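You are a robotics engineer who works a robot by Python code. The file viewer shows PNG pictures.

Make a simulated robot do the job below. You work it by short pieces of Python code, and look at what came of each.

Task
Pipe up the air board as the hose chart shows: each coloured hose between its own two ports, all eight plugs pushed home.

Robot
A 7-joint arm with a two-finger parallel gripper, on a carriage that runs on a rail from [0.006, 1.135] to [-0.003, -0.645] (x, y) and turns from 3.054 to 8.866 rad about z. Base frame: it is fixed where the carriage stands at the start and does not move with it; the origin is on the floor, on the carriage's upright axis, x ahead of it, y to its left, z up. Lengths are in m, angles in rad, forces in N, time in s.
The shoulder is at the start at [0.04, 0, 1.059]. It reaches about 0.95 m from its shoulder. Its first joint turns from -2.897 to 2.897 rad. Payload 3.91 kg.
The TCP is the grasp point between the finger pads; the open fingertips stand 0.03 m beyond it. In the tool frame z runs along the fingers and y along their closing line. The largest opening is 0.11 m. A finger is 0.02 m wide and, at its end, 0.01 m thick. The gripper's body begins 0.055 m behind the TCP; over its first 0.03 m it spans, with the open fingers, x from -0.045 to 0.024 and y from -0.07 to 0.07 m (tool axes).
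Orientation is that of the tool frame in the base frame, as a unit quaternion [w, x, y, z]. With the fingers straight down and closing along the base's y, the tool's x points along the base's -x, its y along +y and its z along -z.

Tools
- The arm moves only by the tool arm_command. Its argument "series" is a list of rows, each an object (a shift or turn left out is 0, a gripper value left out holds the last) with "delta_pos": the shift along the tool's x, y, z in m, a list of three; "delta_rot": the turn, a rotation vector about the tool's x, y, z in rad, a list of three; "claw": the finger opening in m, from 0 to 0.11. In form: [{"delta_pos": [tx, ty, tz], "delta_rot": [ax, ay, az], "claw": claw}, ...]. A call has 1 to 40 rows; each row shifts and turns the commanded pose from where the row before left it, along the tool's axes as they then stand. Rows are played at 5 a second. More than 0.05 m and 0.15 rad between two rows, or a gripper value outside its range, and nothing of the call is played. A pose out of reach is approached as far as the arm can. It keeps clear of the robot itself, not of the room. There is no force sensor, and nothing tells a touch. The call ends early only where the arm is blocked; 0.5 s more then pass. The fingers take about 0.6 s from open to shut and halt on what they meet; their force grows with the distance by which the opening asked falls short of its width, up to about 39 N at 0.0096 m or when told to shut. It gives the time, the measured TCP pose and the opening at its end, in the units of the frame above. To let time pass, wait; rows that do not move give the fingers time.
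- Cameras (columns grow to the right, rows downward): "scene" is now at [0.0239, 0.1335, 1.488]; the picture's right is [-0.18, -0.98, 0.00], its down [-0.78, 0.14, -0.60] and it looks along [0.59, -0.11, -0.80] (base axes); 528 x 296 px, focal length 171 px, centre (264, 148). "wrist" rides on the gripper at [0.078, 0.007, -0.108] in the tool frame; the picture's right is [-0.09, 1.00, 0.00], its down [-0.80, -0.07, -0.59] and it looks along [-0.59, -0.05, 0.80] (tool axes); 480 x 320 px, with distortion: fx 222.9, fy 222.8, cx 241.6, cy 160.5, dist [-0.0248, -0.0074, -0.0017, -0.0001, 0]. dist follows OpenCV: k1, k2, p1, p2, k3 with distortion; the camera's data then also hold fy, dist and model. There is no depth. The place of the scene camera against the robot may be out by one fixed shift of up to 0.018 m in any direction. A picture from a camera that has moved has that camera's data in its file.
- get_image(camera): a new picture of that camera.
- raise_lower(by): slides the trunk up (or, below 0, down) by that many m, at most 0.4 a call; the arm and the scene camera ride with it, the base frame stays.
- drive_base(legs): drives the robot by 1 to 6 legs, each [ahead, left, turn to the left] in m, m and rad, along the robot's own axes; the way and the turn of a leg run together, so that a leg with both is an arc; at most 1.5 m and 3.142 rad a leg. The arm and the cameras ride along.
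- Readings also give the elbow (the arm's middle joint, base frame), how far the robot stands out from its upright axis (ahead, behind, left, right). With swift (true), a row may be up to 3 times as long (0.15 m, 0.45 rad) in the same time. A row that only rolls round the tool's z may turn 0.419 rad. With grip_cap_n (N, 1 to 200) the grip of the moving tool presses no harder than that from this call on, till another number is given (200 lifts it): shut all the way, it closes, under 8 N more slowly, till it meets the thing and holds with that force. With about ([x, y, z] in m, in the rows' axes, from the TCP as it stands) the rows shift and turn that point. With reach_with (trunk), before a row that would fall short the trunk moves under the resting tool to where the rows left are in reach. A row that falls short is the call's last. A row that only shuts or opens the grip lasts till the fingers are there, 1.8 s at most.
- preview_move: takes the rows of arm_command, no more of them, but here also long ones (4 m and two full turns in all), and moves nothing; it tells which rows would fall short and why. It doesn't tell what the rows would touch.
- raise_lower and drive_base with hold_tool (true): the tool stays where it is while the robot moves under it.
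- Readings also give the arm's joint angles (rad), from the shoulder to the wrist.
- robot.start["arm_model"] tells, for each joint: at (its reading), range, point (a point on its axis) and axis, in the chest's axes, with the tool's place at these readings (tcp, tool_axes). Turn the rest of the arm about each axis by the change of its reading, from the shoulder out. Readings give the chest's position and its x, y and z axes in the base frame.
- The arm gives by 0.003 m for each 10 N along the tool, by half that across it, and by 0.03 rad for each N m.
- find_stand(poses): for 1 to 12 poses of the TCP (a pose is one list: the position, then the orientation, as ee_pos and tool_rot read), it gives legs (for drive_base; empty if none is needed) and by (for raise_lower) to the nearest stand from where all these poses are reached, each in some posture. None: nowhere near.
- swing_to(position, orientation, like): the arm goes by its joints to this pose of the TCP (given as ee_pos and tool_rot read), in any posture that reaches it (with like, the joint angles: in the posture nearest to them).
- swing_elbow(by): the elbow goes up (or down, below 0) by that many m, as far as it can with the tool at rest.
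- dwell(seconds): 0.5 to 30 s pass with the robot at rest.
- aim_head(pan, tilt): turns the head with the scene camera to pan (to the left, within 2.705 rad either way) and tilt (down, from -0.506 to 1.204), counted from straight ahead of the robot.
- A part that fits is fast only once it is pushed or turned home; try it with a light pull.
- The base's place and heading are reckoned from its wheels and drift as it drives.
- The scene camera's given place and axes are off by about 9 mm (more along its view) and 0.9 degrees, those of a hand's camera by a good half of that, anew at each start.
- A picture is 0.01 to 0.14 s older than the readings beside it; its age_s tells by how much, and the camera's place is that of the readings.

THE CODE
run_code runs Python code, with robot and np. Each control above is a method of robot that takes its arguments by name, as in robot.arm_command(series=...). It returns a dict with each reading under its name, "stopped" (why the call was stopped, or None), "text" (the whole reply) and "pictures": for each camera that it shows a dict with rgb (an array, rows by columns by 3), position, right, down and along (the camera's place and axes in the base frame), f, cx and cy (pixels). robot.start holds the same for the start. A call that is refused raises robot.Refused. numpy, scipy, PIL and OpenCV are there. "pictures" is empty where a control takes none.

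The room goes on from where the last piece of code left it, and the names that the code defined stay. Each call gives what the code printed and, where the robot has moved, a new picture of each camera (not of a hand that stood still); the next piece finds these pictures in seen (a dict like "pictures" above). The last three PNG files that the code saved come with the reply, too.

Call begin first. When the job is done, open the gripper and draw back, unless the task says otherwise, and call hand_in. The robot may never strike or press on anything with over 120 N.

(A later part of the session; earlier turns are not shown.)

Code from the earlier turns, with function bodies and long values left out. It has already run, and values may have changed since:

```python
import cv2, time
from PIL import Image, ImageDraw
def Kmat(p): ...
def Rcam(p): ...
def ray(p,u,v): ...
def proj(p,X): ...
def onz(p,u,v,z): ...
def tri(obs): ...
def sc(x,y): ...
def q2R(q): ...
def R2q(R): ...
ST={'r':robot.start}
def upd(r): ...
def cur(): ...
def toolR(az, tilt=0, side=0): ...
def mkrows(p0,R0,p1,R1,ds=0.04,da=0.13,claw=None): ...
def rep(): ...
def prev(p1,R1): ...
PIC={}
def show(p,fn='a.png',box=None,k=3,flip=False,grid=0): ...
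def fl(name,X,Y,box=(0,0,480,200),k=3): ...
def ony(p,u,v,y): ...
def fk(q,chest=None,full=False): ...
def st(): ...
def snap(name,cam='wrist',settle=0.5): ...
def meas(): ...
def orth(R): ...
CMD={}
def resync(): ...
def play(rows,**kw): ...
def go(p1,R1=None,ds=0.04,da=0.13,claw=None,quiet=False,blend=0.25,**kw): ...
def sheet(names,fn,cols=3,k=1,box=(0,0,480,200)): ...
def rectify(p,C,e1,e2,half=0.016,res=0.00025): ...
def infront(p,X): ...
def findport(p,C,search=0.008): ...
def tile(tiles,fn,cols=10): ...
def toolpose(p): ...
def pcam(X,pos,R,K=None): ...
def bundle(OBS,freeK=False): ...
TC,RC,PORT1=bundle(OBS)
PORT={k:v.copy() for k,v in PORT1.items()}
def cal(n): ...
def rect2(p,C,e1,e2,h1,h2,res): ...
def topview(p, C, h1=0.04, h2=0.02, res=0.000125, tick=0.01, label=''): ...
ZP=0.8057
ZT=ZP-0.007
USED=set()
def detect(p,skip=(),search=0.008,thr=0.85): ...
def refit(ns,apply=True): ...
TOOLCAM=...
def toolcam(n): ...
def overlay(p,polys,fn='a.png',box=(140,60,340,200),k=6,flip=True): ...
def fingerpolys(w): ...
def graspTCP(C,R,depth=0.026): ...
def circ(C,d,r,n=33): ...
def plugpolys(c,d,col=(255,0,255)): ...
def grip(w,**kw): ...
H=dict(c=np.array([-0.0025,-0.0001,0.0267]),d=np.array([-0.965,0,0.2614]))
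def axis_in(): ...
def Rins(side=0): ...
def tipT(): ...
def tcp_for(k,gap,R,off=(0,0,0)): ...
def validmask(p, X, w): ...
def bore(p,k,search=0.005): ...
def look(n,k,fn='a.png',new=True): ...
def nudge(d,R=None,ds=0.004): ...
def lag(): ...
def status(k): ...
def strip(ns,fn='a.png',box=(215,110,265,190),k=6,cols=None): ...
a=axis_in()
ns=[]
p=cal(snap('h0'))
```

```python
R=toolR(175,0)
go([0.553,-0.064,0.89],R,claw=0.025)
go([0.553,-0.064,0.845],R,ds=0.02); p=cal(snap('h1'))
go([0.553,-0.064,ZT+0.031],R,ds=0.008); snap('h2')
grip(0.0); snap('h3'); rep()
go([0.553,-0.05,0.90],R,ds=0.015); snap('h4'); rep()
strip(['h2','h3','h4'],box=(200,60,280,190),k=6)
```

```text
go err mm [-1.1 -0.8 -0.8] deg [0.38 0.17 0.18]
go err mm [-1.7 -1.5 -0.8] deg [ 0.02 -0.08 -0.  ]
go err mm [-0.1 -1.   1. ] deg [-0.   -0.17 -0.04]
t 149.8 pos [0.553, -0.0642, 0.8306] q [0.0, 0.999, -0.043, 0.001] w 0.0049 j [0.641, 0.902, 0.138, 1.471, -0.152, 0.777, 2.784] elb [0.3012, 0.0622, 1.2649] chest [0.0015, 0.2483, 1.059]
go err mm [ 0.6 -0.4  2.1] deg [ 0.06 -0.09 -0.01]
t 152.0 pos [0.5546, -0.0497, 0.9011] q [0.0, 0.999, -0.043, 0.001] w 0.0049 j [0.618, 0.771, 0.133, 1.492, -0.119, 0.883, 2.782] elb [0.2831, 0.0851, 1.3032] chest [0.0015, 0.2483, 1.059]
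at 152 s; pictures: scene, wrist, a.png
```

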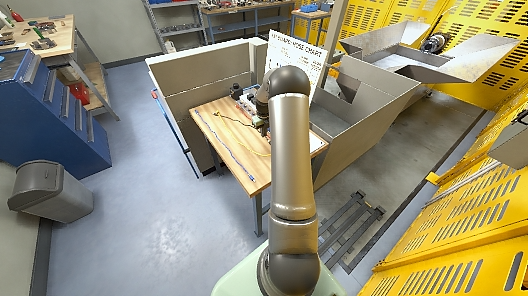

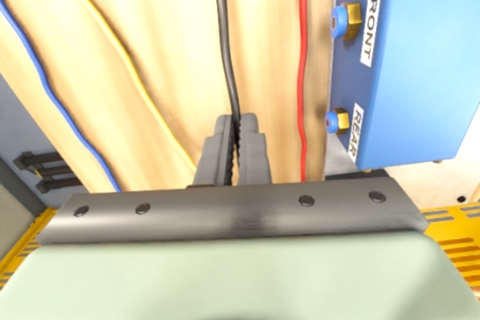

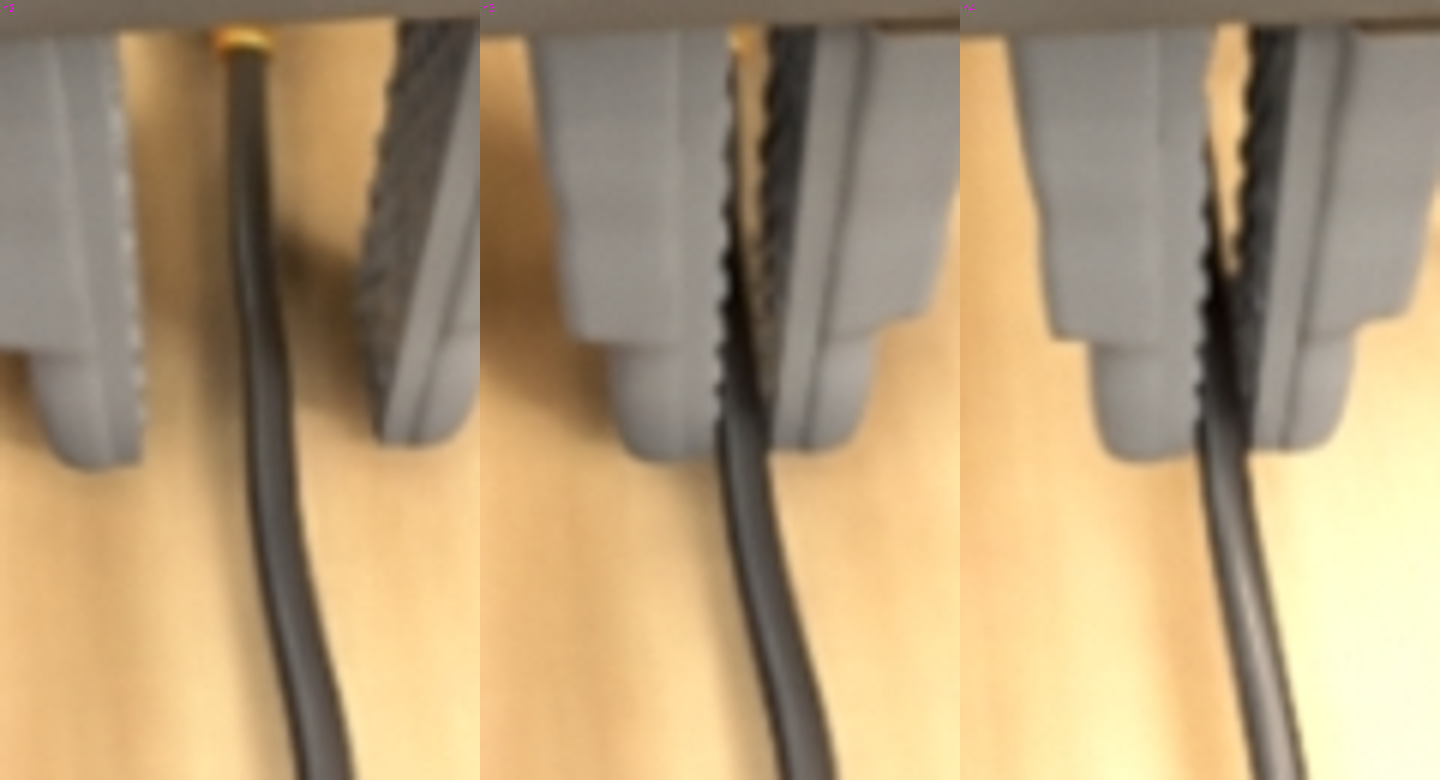

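```python
go([0.58,-0.03,0.94],toolR(-150,0),ds=0.02)
r=upd(robot.raise_lower(by=-0.25,hold_tool=True)); rep(); resync()
def aim_at(X):
    c=np.array(ST['r']['chest position'])+np.array([0.02,0.135,0.43]); v=np.array(X)-c
    upd(robot.aim_head(pan=float(np.arctan2(v[1],v[0])),tilt=float(np.arctan2(-v[2],np.hypot(v[0],v[1])))))
def scene_zoom(X,fn='a.png',half=50,k=10,name='s'):
    p=snap(name,'scene'); u,v=proj(p,X)[0]; u=int(u);v=int(v); show(p,fn,box=(u-half,v-half,u+half,v+half),k=k,grid=10); return p
aim_at(CMD['p']); p=scene_zoom(CMD['p'])
```

```text
go err mm [1.7 0.  1. ] deg [-0.19  0.06  0.09]
t 157.8 pos [0.5805, -0.0297, 0.9409] q [0.001, 0.966, 0.259, -0.001] w 0.0049 j [0.644, 0.623, 0.335, 0.944, -0.195, 1.6, 2.244] elb [0.2488, 0.1062, 1.0974] chest [0.0026, 0.2492, 0.8103]
at 160 s; pictures: scene, wrist, a.png
```

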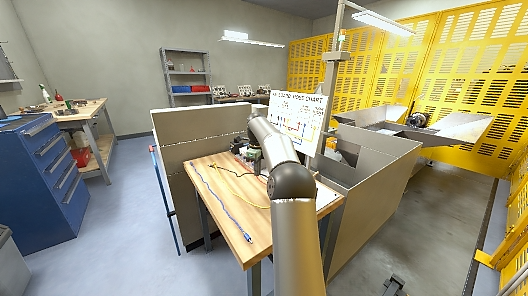

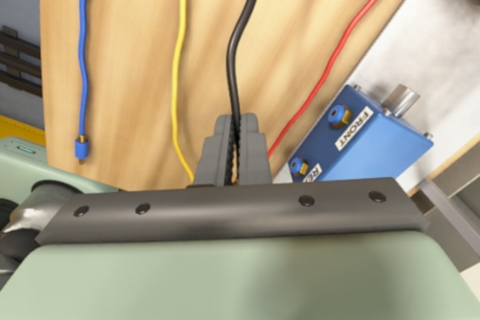

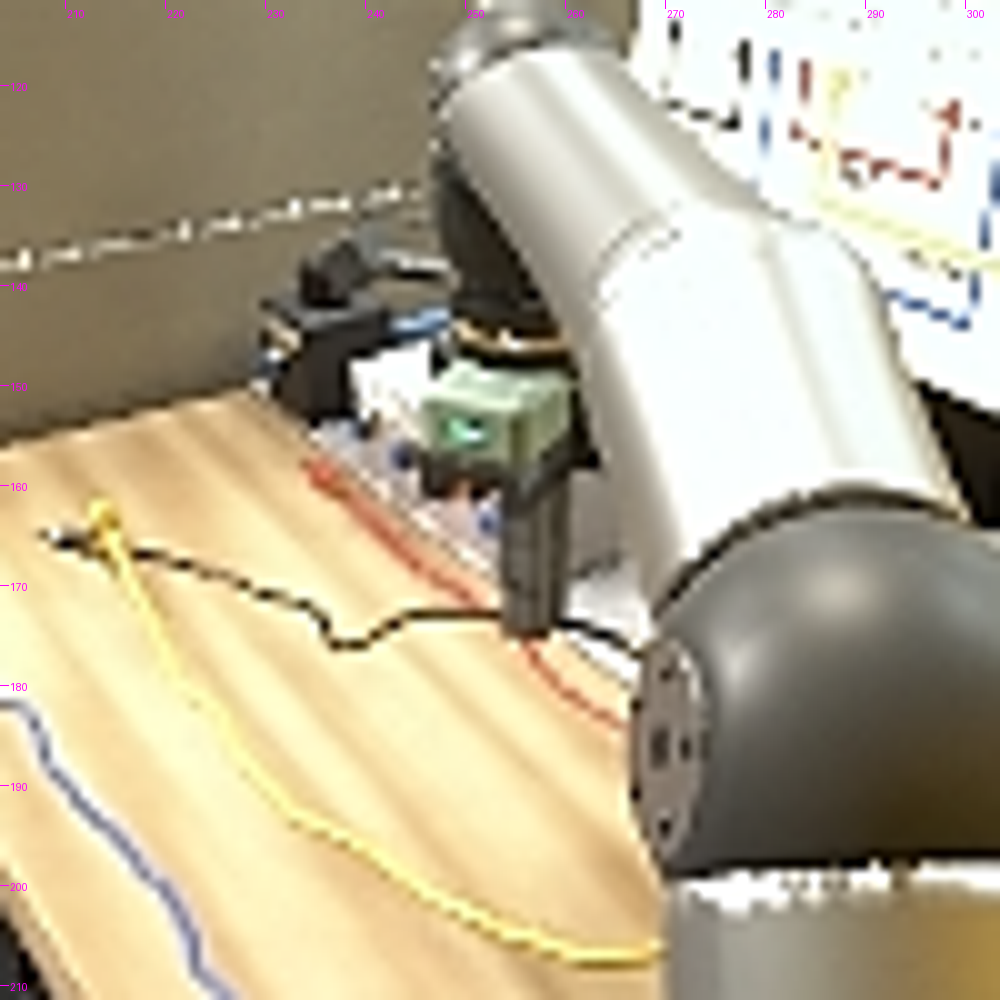

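```python
r=upd(robot.swing_elbow(by=-0.04)); rep(); resync()
p=scene_zoom(CMD['p'],half=40,k=12)
```

```text
t 161.2 pos [0.5807, -0.0294, 0.9403] q [0.001, 0.966, 0.259, 0.0] w 0.0049 j [0.951, 0.803, 1.122, 0.941, -0.719, 1.728, 2.498] elb [0.2322, 0.0374, 1.0586] chest [0.0009, 0.2482, 0.8085]
at 162 s; pictures: scene, wrist, a.png
```

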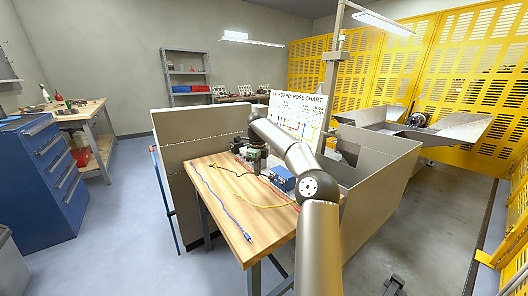

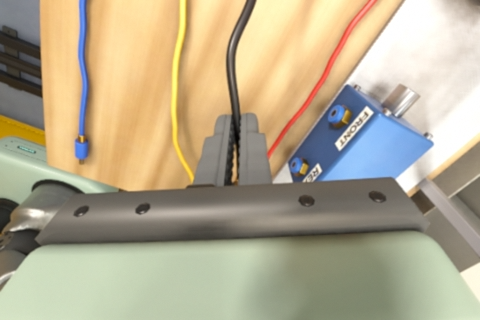

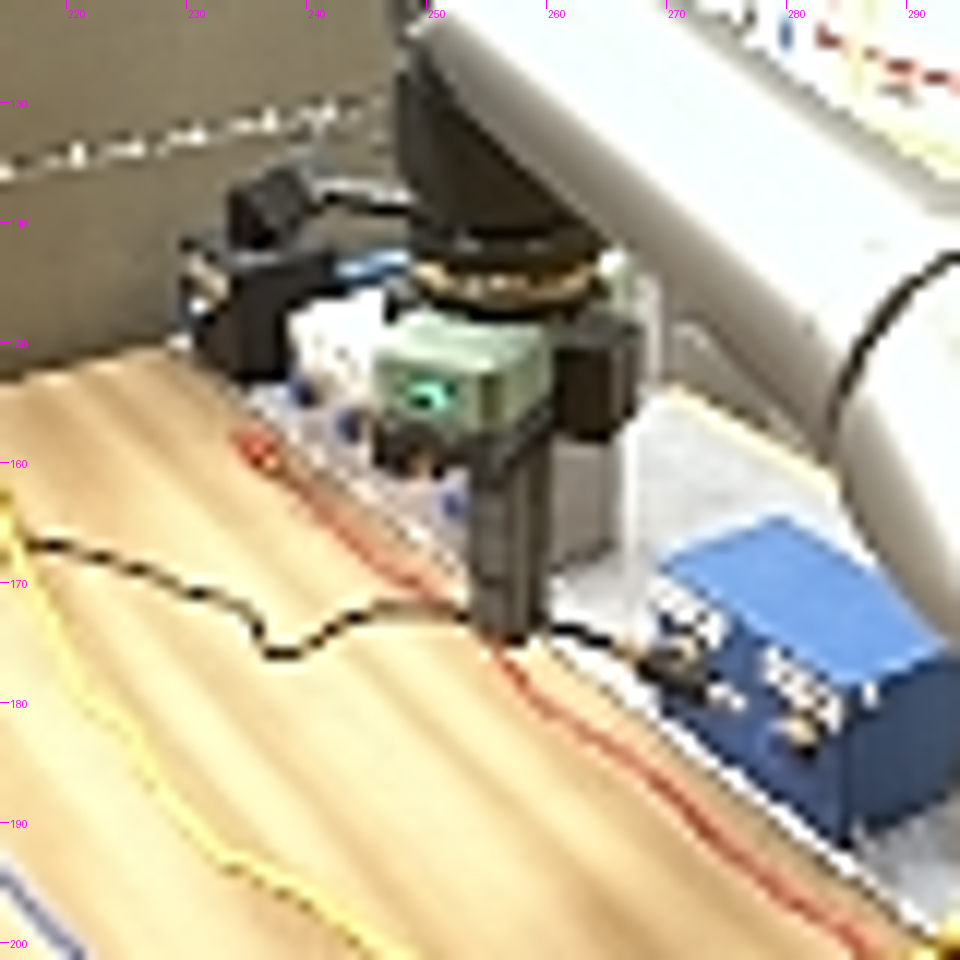

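```python
PA,RA=CMD['p'].copy(),CMD['R'].copy()
Rv=toolR(-170,0); Pv=np.array([0.60,-0.03,0.94])
go(Pv,Rv,ds=0.02); upd(robot.dwell(seconds=1)); pb=snap('sb','scene')
Rb=toolR(-170,-55)   # plug points down by 55 deg
G=np.array([0.60,-0.04,0.0])
go(G+[0.01,0,0.93],Rb,ds=0.02); rep()
print('elbow',ST['r']['elbow'])
p=scene_zoom(CMD['p'],half=40,k=12)
```

```text
go err mm [-0.3  0.7 -0.6] deg [0.03 0.25 0.19]
go err mm [0.5 1.7 1. ] deg [ 0.13 -0.09 -0.12]
t 166.8 pos [0.6112, -0.0369, 0.9313] q [-0.041, 0.883, 0.076, 0.461] w 0.0049 j [1.532, 0.749, 1.37, 1.616, -0.3, 0.496, 2.602] elb [0.0894, -0.014, 1.0808] chest [0.0009, 0.2483, 0.8084]
elbow [0.0894, -0.014, 1.0808]
at 168 s; pictures: scene, wrist, a.png
```

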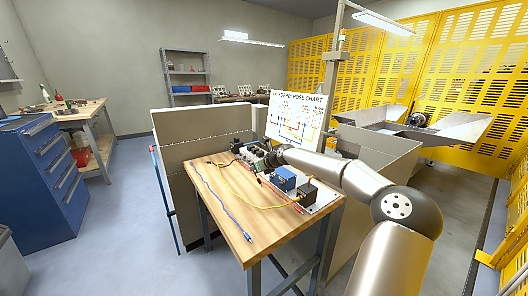

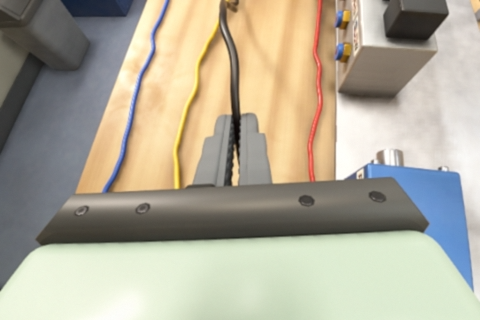

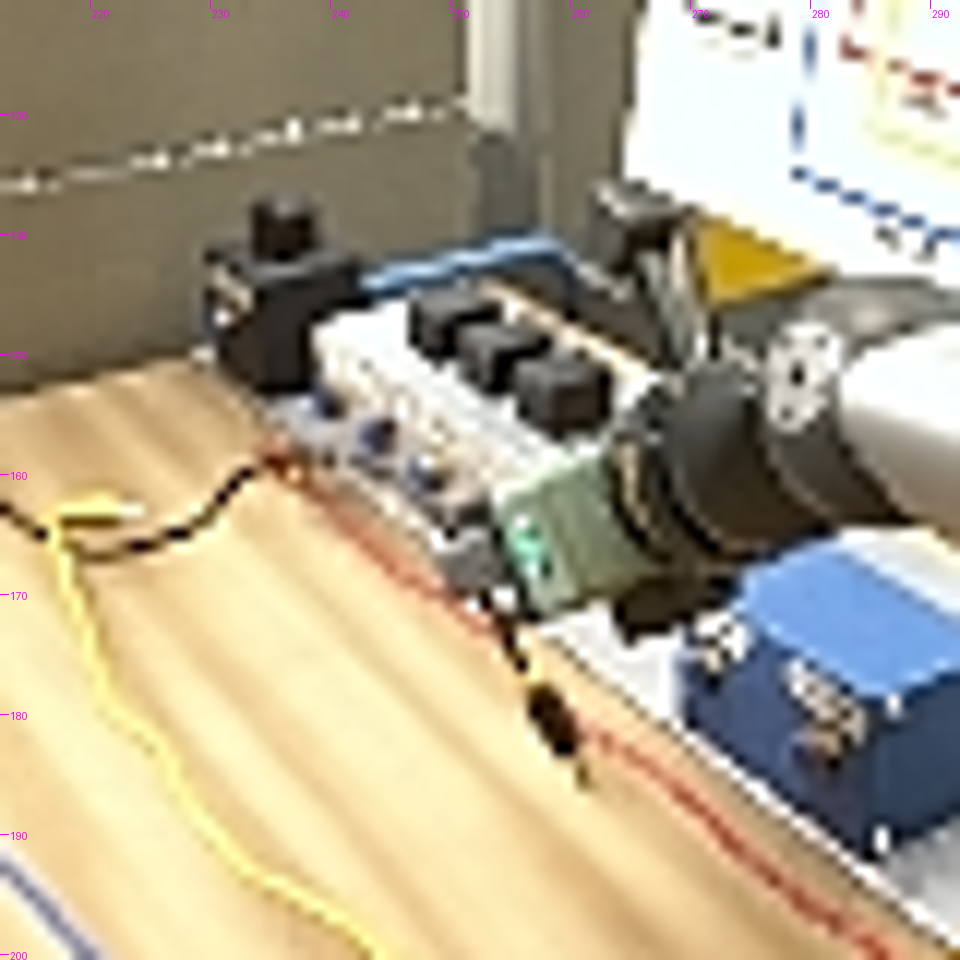

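```python
Rb=toolR(-180,-55)
go([0.62,0.0,0.93],Rb,ds=0.02)
go([0.62,0.0,0.90],Rb,ds=0.01)
go([0.67,0.0,0.86],Rb,ds=0.01); rep()
p=scene_zoom(CMD['p'],'b.png',half=40,k=10)
go([0.66,0.0,0.93],Rb,ds=0.02)
go(Pv,Rv,ds=0.02); upd(robot.dwell(seconds=1)); pa=snap('sa','scene')
u,v=proj(pa,Pv)[0].astype(int); box=(u-25,v-15,u+35,v+30)
tile([Image.fromarray(q['rgb']).crop(box).resize((720,540),Image.BICUBIC) for q in(pb,pa)],'a.png',2)
```

```text
go err mm [-0.6 -0.4  0.2] deg [0.14 0.05 0.35]
go err mm [0.6 0.2 0.3] deg [ 0.1   0.09 -0.21]
go err mm [-1.  -0.  -0.1] deg [ 0.13  0.03 -0.2 ]
t 172.5 pos [0.6696, 0.0015, 0.8595] q [-0.001, 0.888, -0.001, 0.461] w 0.0049 j [1.134, 0.602, 0.894, 1.684, -0.08, 0.166, 2.665] elb [0.1679, 0.0489, 1.1088] chest [0.0009, 0.2483, 0.8088]
go err mm [-0.2  0.9  1.3] deg [0.15 0.07 0.27]
go err mm [1.2 1.2 1.2] deg [ 0.01 -0.14  0.29]
at 179 s; pictures: scene, wrist, b.png, a.png
```

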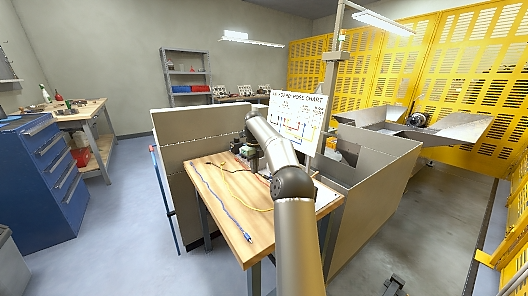

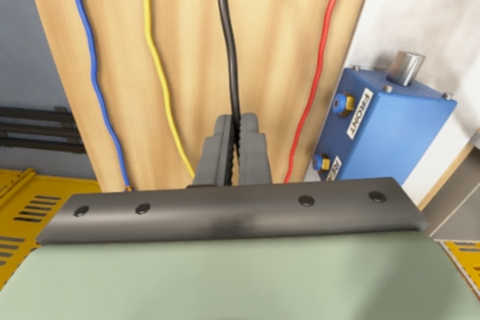

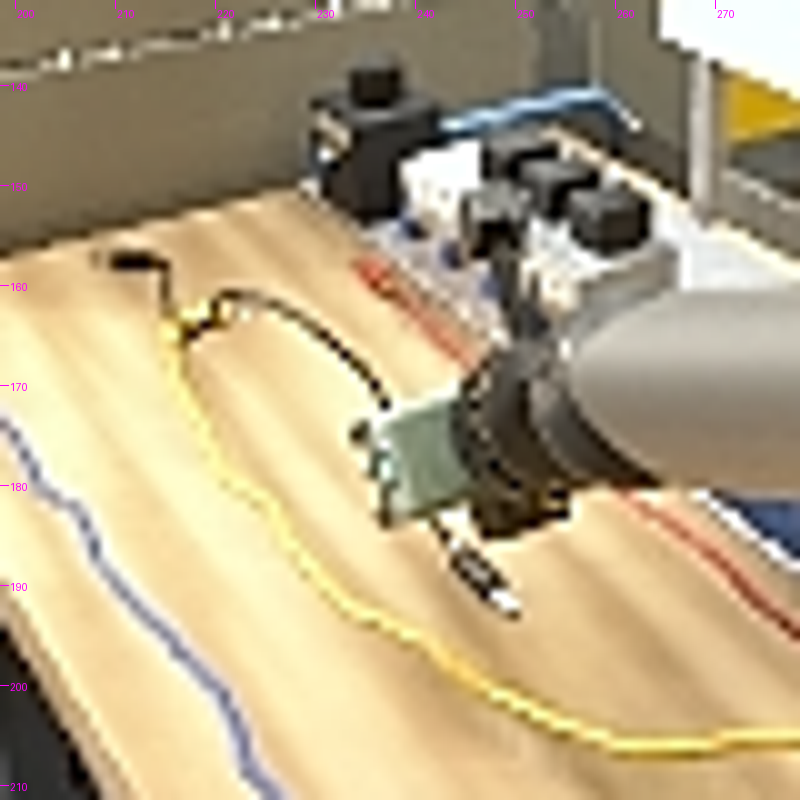

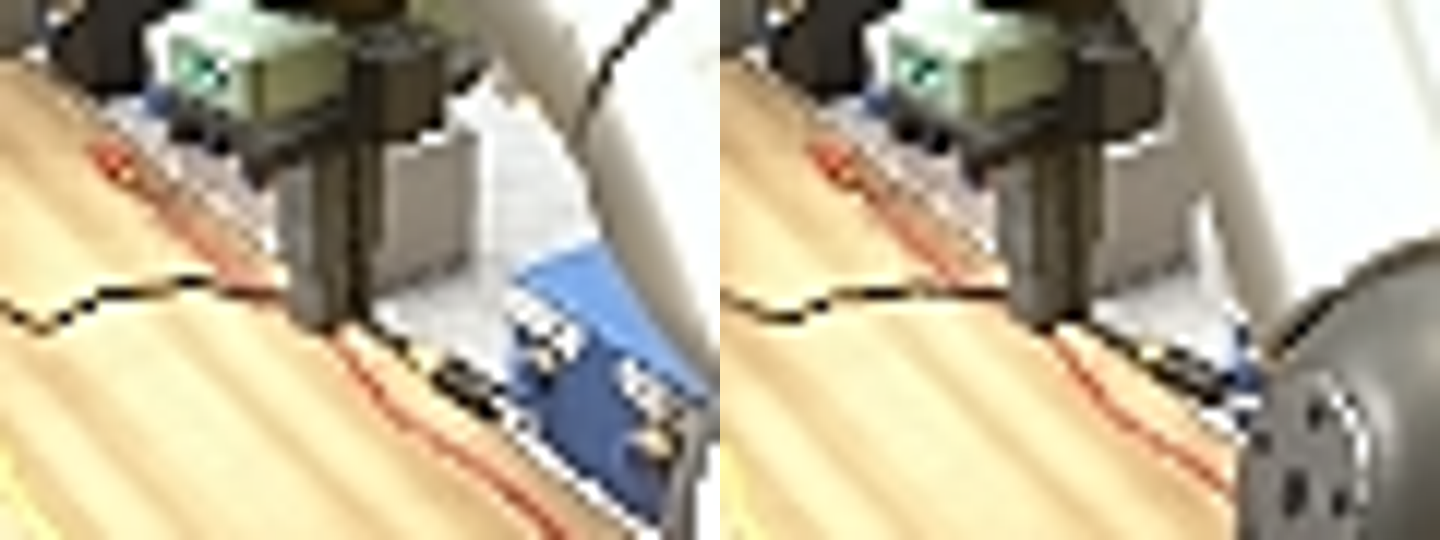

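```python
r=upd(robot.raise_lower(by=0.25,hold_tool=True)); resync()
R=toolR(-180,0)
go([0.57,-0.04,0.88],R,ds=0.02); go([0.57,-0.04,ZT+0.034],R,ds=0.01)
grip(0.025); go([0.57,-0.04,0.90],R,ds=0.02)
go([0.55,0.0,1.05],toolR(-90,0),claw=0.11)
def overview(ns,fn='a.png',C=(0.74,0.0,0.802),h=(0.42,0.21),res=0.0006):
    acc=None;wsum=None
    for n in ns:
        p=cal(n); q=dict(p)
        m=np.zeros((320,480,3),np.uint8); m[:178]=255
        w2=p['w']/2
        for s_ in (1,-1):
            P=np.array([[x,s_*y,z] for x in(-0.011,0.011) for y,z in((w2-0.001,0.031),(w2+0.013,0.031),(w2+0.022,-0.05),(w2-0.001,-0.05))])
            cv2.fillConvexPoly(m,cv2.convexHull(pcam(P,TC,RC).astype(np.int32)),(0,0,0))
        q['rgb']=m
        I=rect2(p,C,[1,0,0],[0,-1,0],h[0],h[1],res).astype(float); M=rect2(q,C,[1,0,0],[0,-1,0],h[0],h[1],res)[...,0]>250
        g1=np.arange(-h[0],h[0]+res/2,res);g2=np.arange(-h[1],h[1]+res/2,res); A,B=np.meshgrid(g1,g2)
        d=np.sqrt((C[0]+A-p['position'][0])**2+(C[1]-B-p['position'][1])**2+(C[2]-p['position'][2])**2)
        W_=M*(p['position'][2]-C[2])/d**2
        if acc is None: acc=I*M[...,None];wsum=W_
        else:
            b=W_>wsum; acc[b]=I[b]; wsum=np.maximum(wsum,W_)
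    im=Image.fromarray(acc.astype(np.uint8)); d=ImageDraw.Draw(im); tick=0.05
    for x in np.arange(np.ceil((C[0]-h[0])/tick),np.floor((C[0]+h[0])/tick)+1)*tick:
        u=(x-C[0]+h[0])/res; d.text((u-8,0),'%d'%round(x*1000),fill=(255,0,255))
        for y in np.arange(np.ceil((C[1]-h[1])/tick),np.floor((C[1]+h[1])/tick)+1)*tick:
            v=(C[1]+h[1]-y)/res; d.line([(u-3,v),(u+3,v)],fill=(0,160,0)); d.line([(u,v-3),(u,v+3)],fill=(0,160,0)); d.text((0,v-5),'%d'%round(y*1000),fill=(255,0,255))
    im.save(fn)
go([0.52,0.07,1.08],toolR(-90,-15)); snap('o1')
go([0.74,0.07,1.06],toolR(-90,-15,25)); snap('o2')
go([0.85,0.09,1.06],toolR(-90,-15,50)); snap('o3'); rep()
overview(['o1','o2','o3'])
```

```text
go err mm [ 1.1  1.2 -0.3] deg [ 0.05  0.38 -0.2 ]
go err mm [-0.5 -1.2 -0.6] deg [ 0.05  0.5  -0.22]
go err mm [-1.6  1.2  1.2] deg [ 0.07  0.47 -0.14]
go err mm [-1.1 -1.2 -0.8] deg [-0.14 -0.02 -0.08]
go err mm [-0.2 -1.4 -1.2] deg [ 0.09  0.   -0.19]
go err mm [ 0.2 -0.4 -1.7] deg [-0.18  0.12  0.2 ]
go err mm [ 2.3 -0.4 -0.6] deg [-0.23 -0.02  0.06]
t 196.7 pos [0.8527, 0.0909, 1.059] q [0.214, 0.597, 0.674, 0.379] w 0.1094 j [0.614, 1.077, 0.803, 0.864, -0.19, 0.607, 1.124] elb [0.3426, 0.0736, 1.2144] chest [0.0017, 0.2485, 1.0574]
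at 197 s; pictures: scene, wrist, a.png
```

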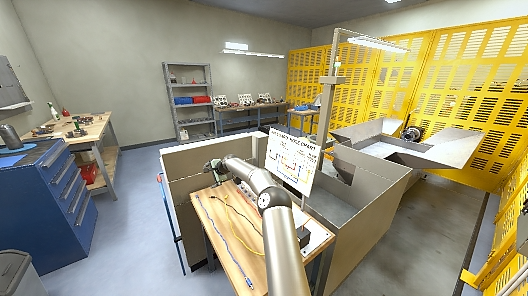

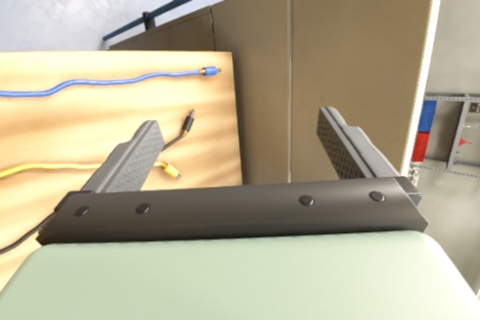

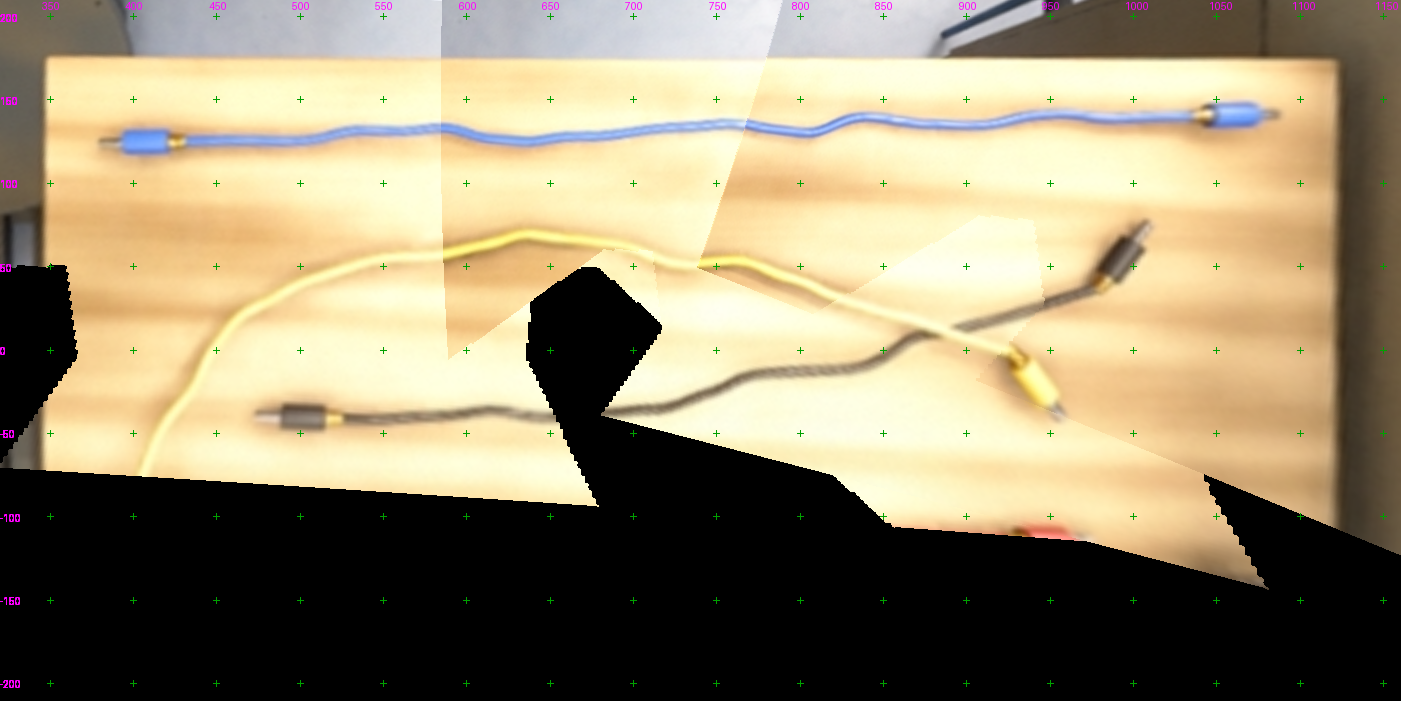

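```python
def lowest(R,w=0.02):
    P=np.array([[x,y,0.03] for x in(-0.01,0.01) for y in(-w/2-0.008,w/2+0.008)]); return (P@R.T)[:,2].min()
def hose_tcp(X,R,clear=0.0007):
    # TCP so that the lowest fingertip corner stands over X, just above the bench
    cx=-0.01 if R[2,0]>0 else 0.01
    if abs(R[2,0])<0.05: cx=0
    off=R@np.array([cx,0,0.03]); return np.array([X[0]-off[0],X[1]-off[1],ZT+clear-lowest(R)])
R=toolR(-18+180,-35)
T=hose_tcp([0.84,0.027],R); print(T)
print(prev([0.7,0.05,1.0],toolR(-150,-20)))
go([0.7,0.05,1.0],toolR(-150,-20)); print(prev(T+[0,0,0.05],R)); 
```

```text
[0.8314 0.0298 0.8297]
every row is in reach
go err mm [2.3 1.4 0.2] deg [ 0.14 -0.24 -0.29]
every row is in reach
at 199 s; pictures: scene, wrist
```

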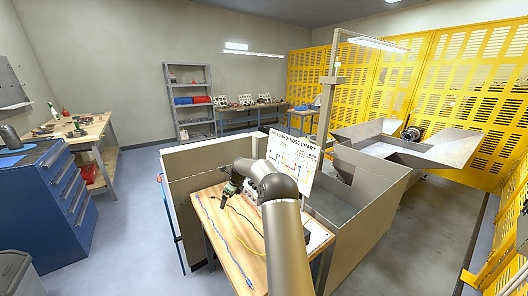

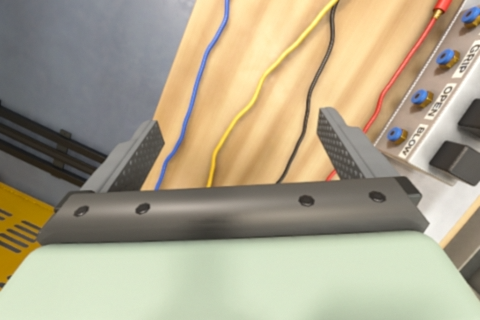

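```python
aim_at([0.8,0,0.8])
go(T+[0,0,0.04],R,claw=0.025); rep()
p=cal(snap('t1')); topview(p,[0.87,0.02,0.803],0.1,0.06,res=0.0002,tick=0.01).save('a.png')
```

```text
go err mm [-2.   1.1 -0.7] deg [ 0.28 -0.18 -0.1 ]
t 202.4 pos [0.83, 0.0335, 0.8687] q [0.045, 0.942, -0.15, 0.298] w 0.0244 j [0.159, 1.178, -0.25, 0.894, 0.346, 0.485, 3.019] elb [0.3983, 0.1825, 1.1699] chest [0.0013, 0.2476, 1.0578]
at 203 s; pictures: scene, wrist, a.png
```

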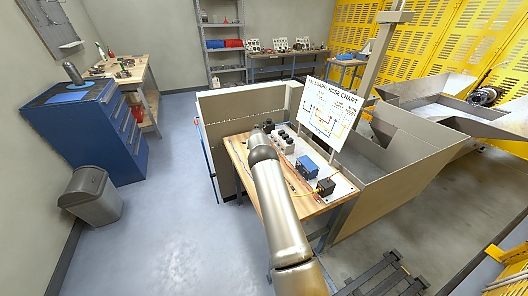

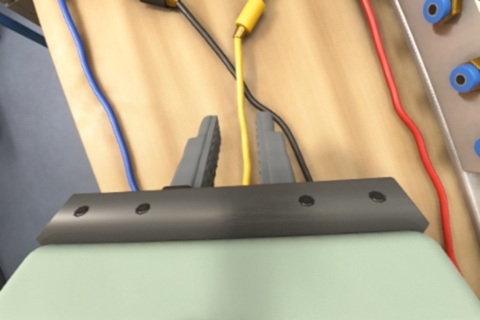

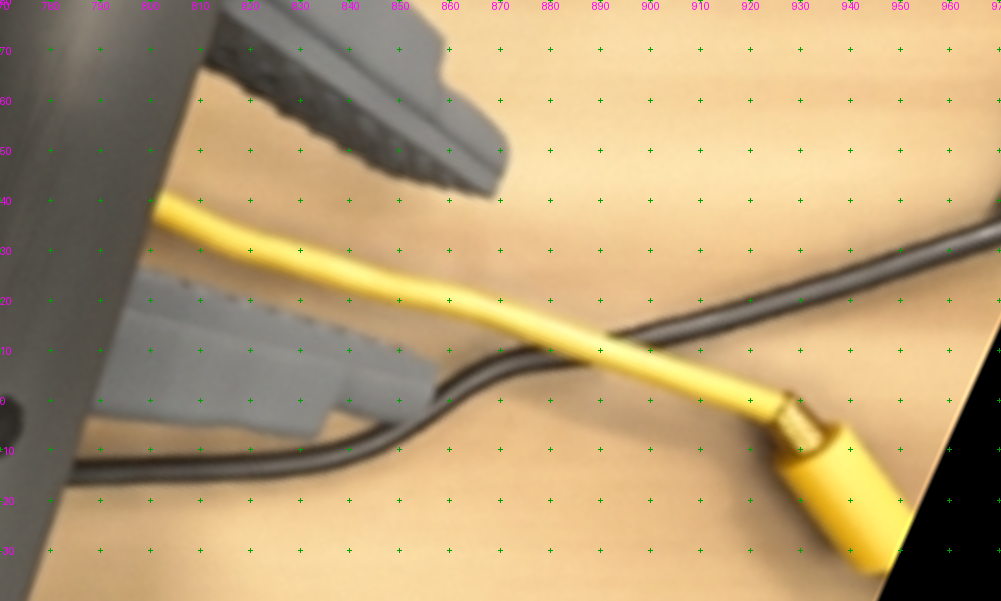

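```python
T=hose_tcp([0.84,0.0245],R)
go(T+[0,0,0.012],R,ds=0.015,claw=0.02); go(T,R,ds=0.006); grip(0); snap('t2'); rep()
go(T+[0,0,0.03],R,ds=0.01); snap('t3')
go(T+[-0.01,0.0,0.08],R,ds=0.01); snap('t4',settle=1.5)
sheet(['t2','t3','t4'],'a.png',3,3,(160,0,320,190))
p=scene_zoom(CMD['p'],'b.png',half=30,k=12)
```

```text
go err mm [-1.5  1.4 -0.7] deg [ 0.22 -0.16  0.06]
go err mm [1.2 0.1 0.2] deg [-0.18  0.11 -0.02]
t 205.7 pos [0.8333, 0.0294, 0.831] q [0.048, 0.942, -0.149, 0.296] w 0.0048 j [0.108, 1.278, -0.403, 0.841, 0.593, 0.487, 2.896] elb [0.4113, 0.1926, 1.1354] chest [0.0018, 0.2486, 1.0576]
go err mm [-1.5  0.9 -1.2] deg [-0.14  0.14 -0.03]
go err mm [-0.4 -0.9 -0.6] deg [-0.1   0.15 -0.04]
at 211 s; pictures: scene, wrist, a.png, b.png
```

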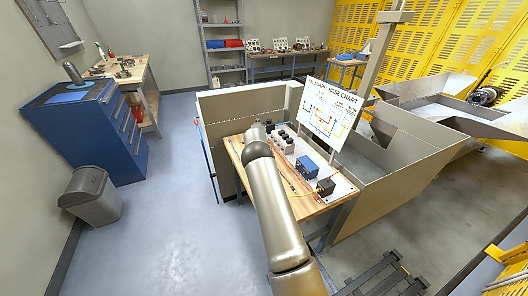

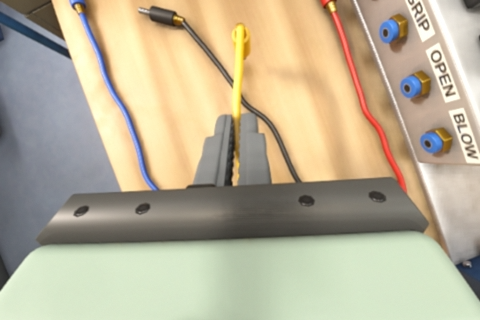

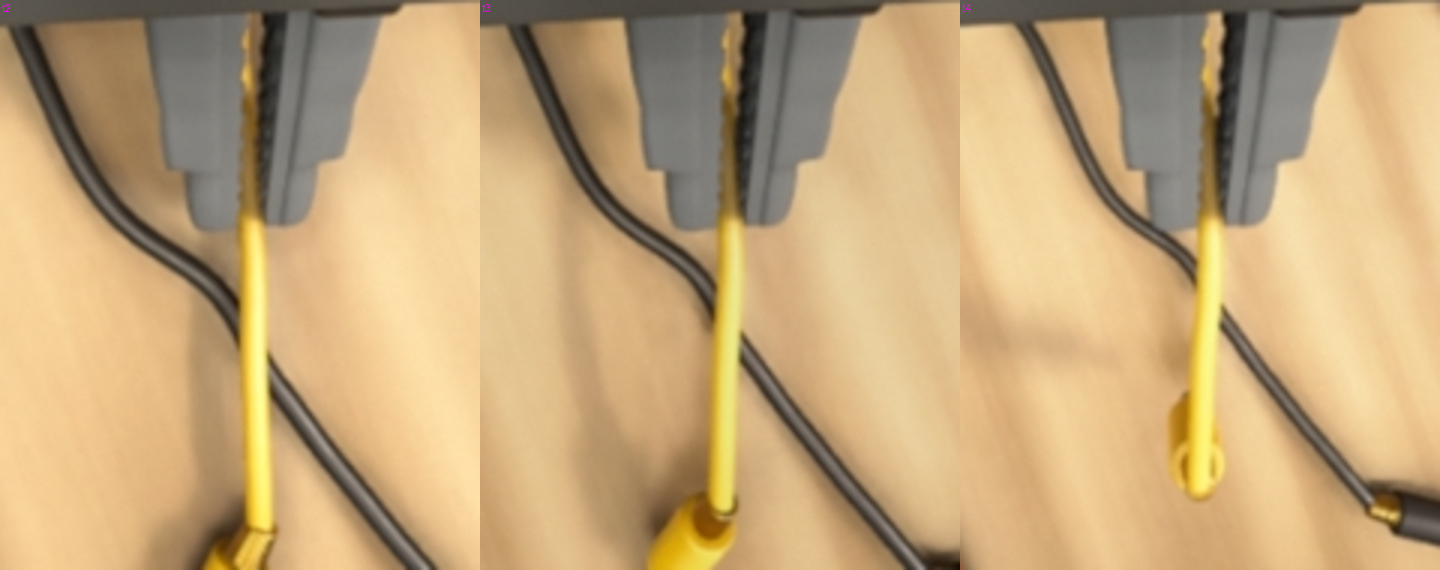

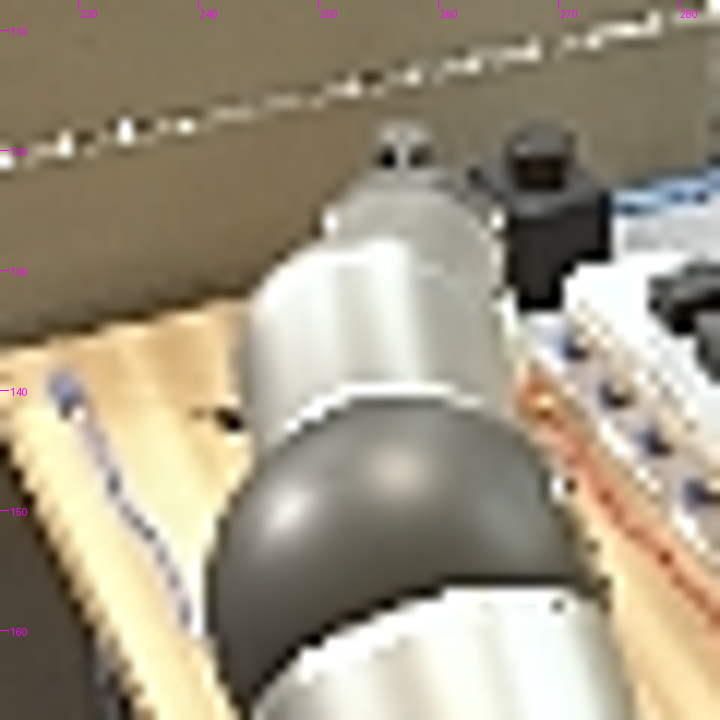

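```python
R=toolR(175,-35)
go([0.83,0.08,0.91],R,ds=0.015); snap('t5')
go([0.83,0.08,0.885],R,ds=0.01); snap('t6')
go([0.79,0.082,0.834],R,ds=0.008); snap('t7')
grip(0.022); go([0.785,0.082,0.89],R,ds=0.015); snap('t8'); rep()
sheet(['t5','t6','t7','t8'],'a.png',2,1,(0,0,480,190))
```

```text
go err mm [0.  0.1 1.7] deg [0.   0.02 0.21]
go err mm [0.2 0.3 0.1] deg [-0.02  0.02  0.31]
go err mm [0.6 0.  0.5] deg [-0.08 -0.01 -0.25]
go err mm [-0.1  1.7  1.1] deg [-0.03 -0.04 -0.16]
t 220.9 pos [0.7851, 0.084, 0.8918] q [0.014, 0.953, -0.042, 0.3] w 0.0216 j [0.127, 0.974, -0.202, 1.25, 0.641, 0.377, 2.51] elb [0.3771, 0.1991, 1.2382] chest [0.0018, 0.2486, 1.0576]
at 221 s; pictures: scene, wrist, a.png
```

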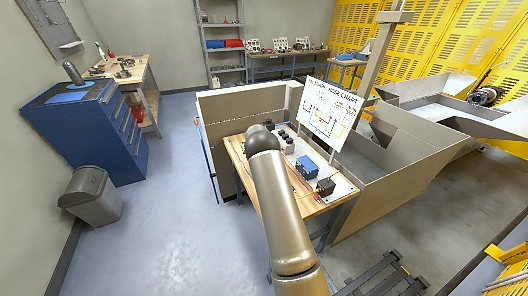

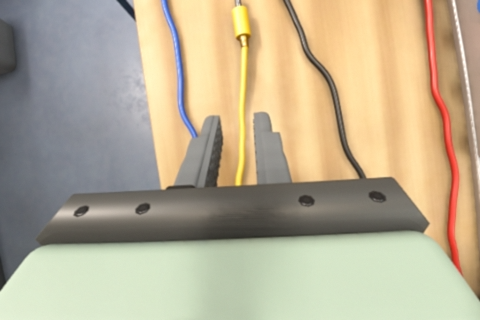

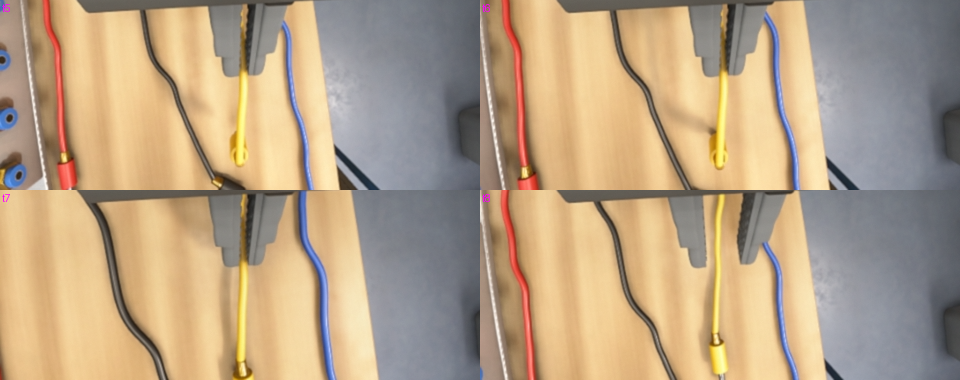

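```python
def onx(p,u,v,x):
    o,r=ray(p,u,v); return o+r*(x-o[0])/r[0]
for uv in ((37,240),(428,222),(67,193),(400,178),(14,247),(425,232)): print(uv,onx(TOOLCAM,*uv,0.024))
go([0.6,0.15,1.05],toolR(-150,-20),claw=0.007)
Rz=toolR(-90,0,0)
for P,R in (([0.35,0.3,1.15],toolR(-180,0)),([0.35,0.3,1.15],toolR(-90,0))): print(prev(P,R))
go([0.36,0.36,1.2],toolR(-90,0)); rep()
aim_at(CMD['p']+[0,0,0.08]); pg1=scene_zoom(CMD['p']+[0,0,0.08],'a.png',half=90,k=5)
```

```text
(37, 240) [ 0.024  -0.0527 -0.0747]
(428, 222) [ 0.024   0.0545 -0.0739]
(67, 193) [ 0.024  -0.0561 -0.0554]
(400, 178) [ 0.024   0.0564 -0.0568]
(14, 247) [ 0.024  -0.0584 -0.077 ]
(425, 232) [ 0.024   0.0519 -0.0768]
go err mm [4.  1.8 0.4] deg [ 0.02 -0.23  0.15]
every row is in reach
every row is in reach
go err mm [-2.8 -3.1  0.9] deg [0.12 0.08 0.1 ]
t 225.0 pos [0.3569, 0.3575, 1.2009] q [-0.001, 0.706, 0.709, 0.0] w 0.0071 j [-0.14, -0.173, 0.162, 1.936, 0.031, 1.377, 1.864] elb [0.0149, 0.2511, 1.4404] chest [0.0021, 0.2485, 1.0577]
at 227 s; pictures: scene, wrist, a.png
```

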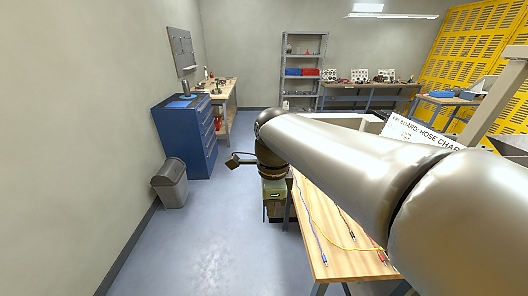

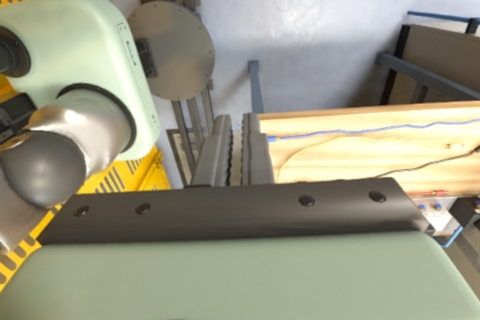

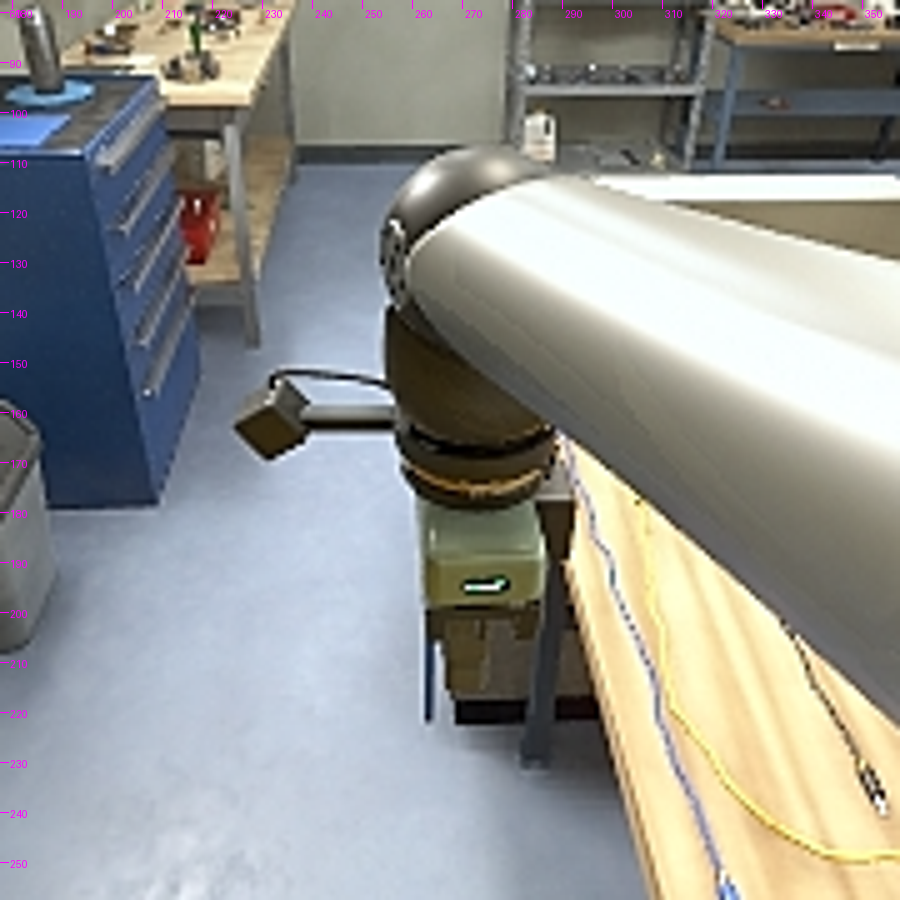

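```python
go([0.41,0.125,1.0],toolR(-130,15),claw=0.035)
R=toolR(-179,15)
go([0.415,0.125,0.865],R); rep(); aim_at([0.6,0,0.8])
p=cal(snap('bl0')); topview(p,[0.41,0.125,ZP],0.05,0.03).save('a.png')
```

```text
go err mm [-1.5 -1.5  0.3] deg [ 0.3  -0.02 -0.13]
go err mm [-0.4 -0.8 -0.4] deg [ 0.02  0.16 -0.22]
t 230.7 pos [0.4146, 0.1257, 0.8649] q [0.001, 0.991, 0.008, -0.131] w 0.0354 j [0.141, 0.574, -0.171, 2.065, 0.019, 0.763, 2.817] elb [0.2774, 0.2108, 1.3605] chest [0.0016, 0.2486, 1.0581]
at 233 s; pictures: scene, wrist, a.png
```

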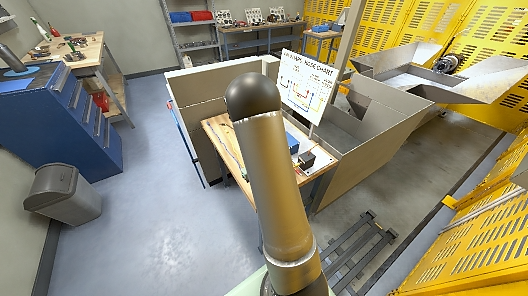

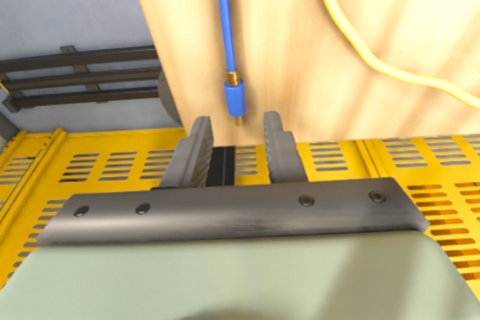

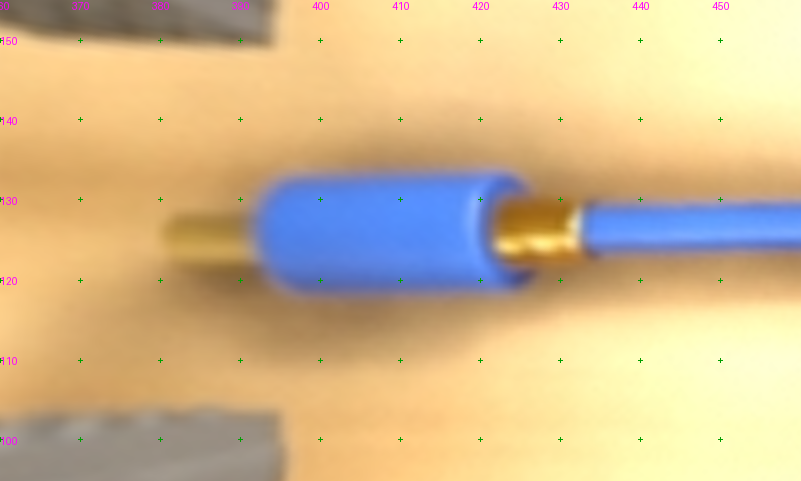

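```python
def fdir(az): return np.array([np.cos(np.radians(az)),np.sin(np.radians(az)),0.])
def pick(name,C,az,tilt=15,back=0.002,lift=0.05,openw=0.032):
    f=fdir(az); R=toolR(az,tilt); C=np.array([C[0],C[1],ZP])
    zt=ZT+0.0012-lowest(R); depth=(zt-ZP)/(-R[2,2])
    T=C-back*f-R[:,2]*depth
    go(T+[0,0,0.018],R,ds=0.02,claw=openw,quiet=True); go(T,R,ds=0.008,quiet=True); snap(name+'a')
    grip(0.0); p2=cal(snap(name+'b')); print('w',ST['r']['grip_width'])
    c=p2['Rt'].T@(C-p2['t']); d=p2['Rt'].T@f; print('c',c,'d',d); c[1]=-0.0002; d[1]=0; d/=np.linalg.norm(d)
    H.clear(); H.update(c=c,d=d)
    if lift: go(T+[0,0,lift],R,ds=0.02,quiet=True)
    snap(name+'c')
    tile([overlay(toolcam(name+n),plugpolys(c,d),None,box=(210,95,270,175),k=8) for n in 'abc'],'a.png',3)
pick('bl1',[0.4105,0.1258],-179)
```

```text
w 0.0133
c [-0.002   0.0005  0.0276] d [-0.9656  0.0016  0.2602]
at 237 s; pictures: scene, wrist, a.png
```

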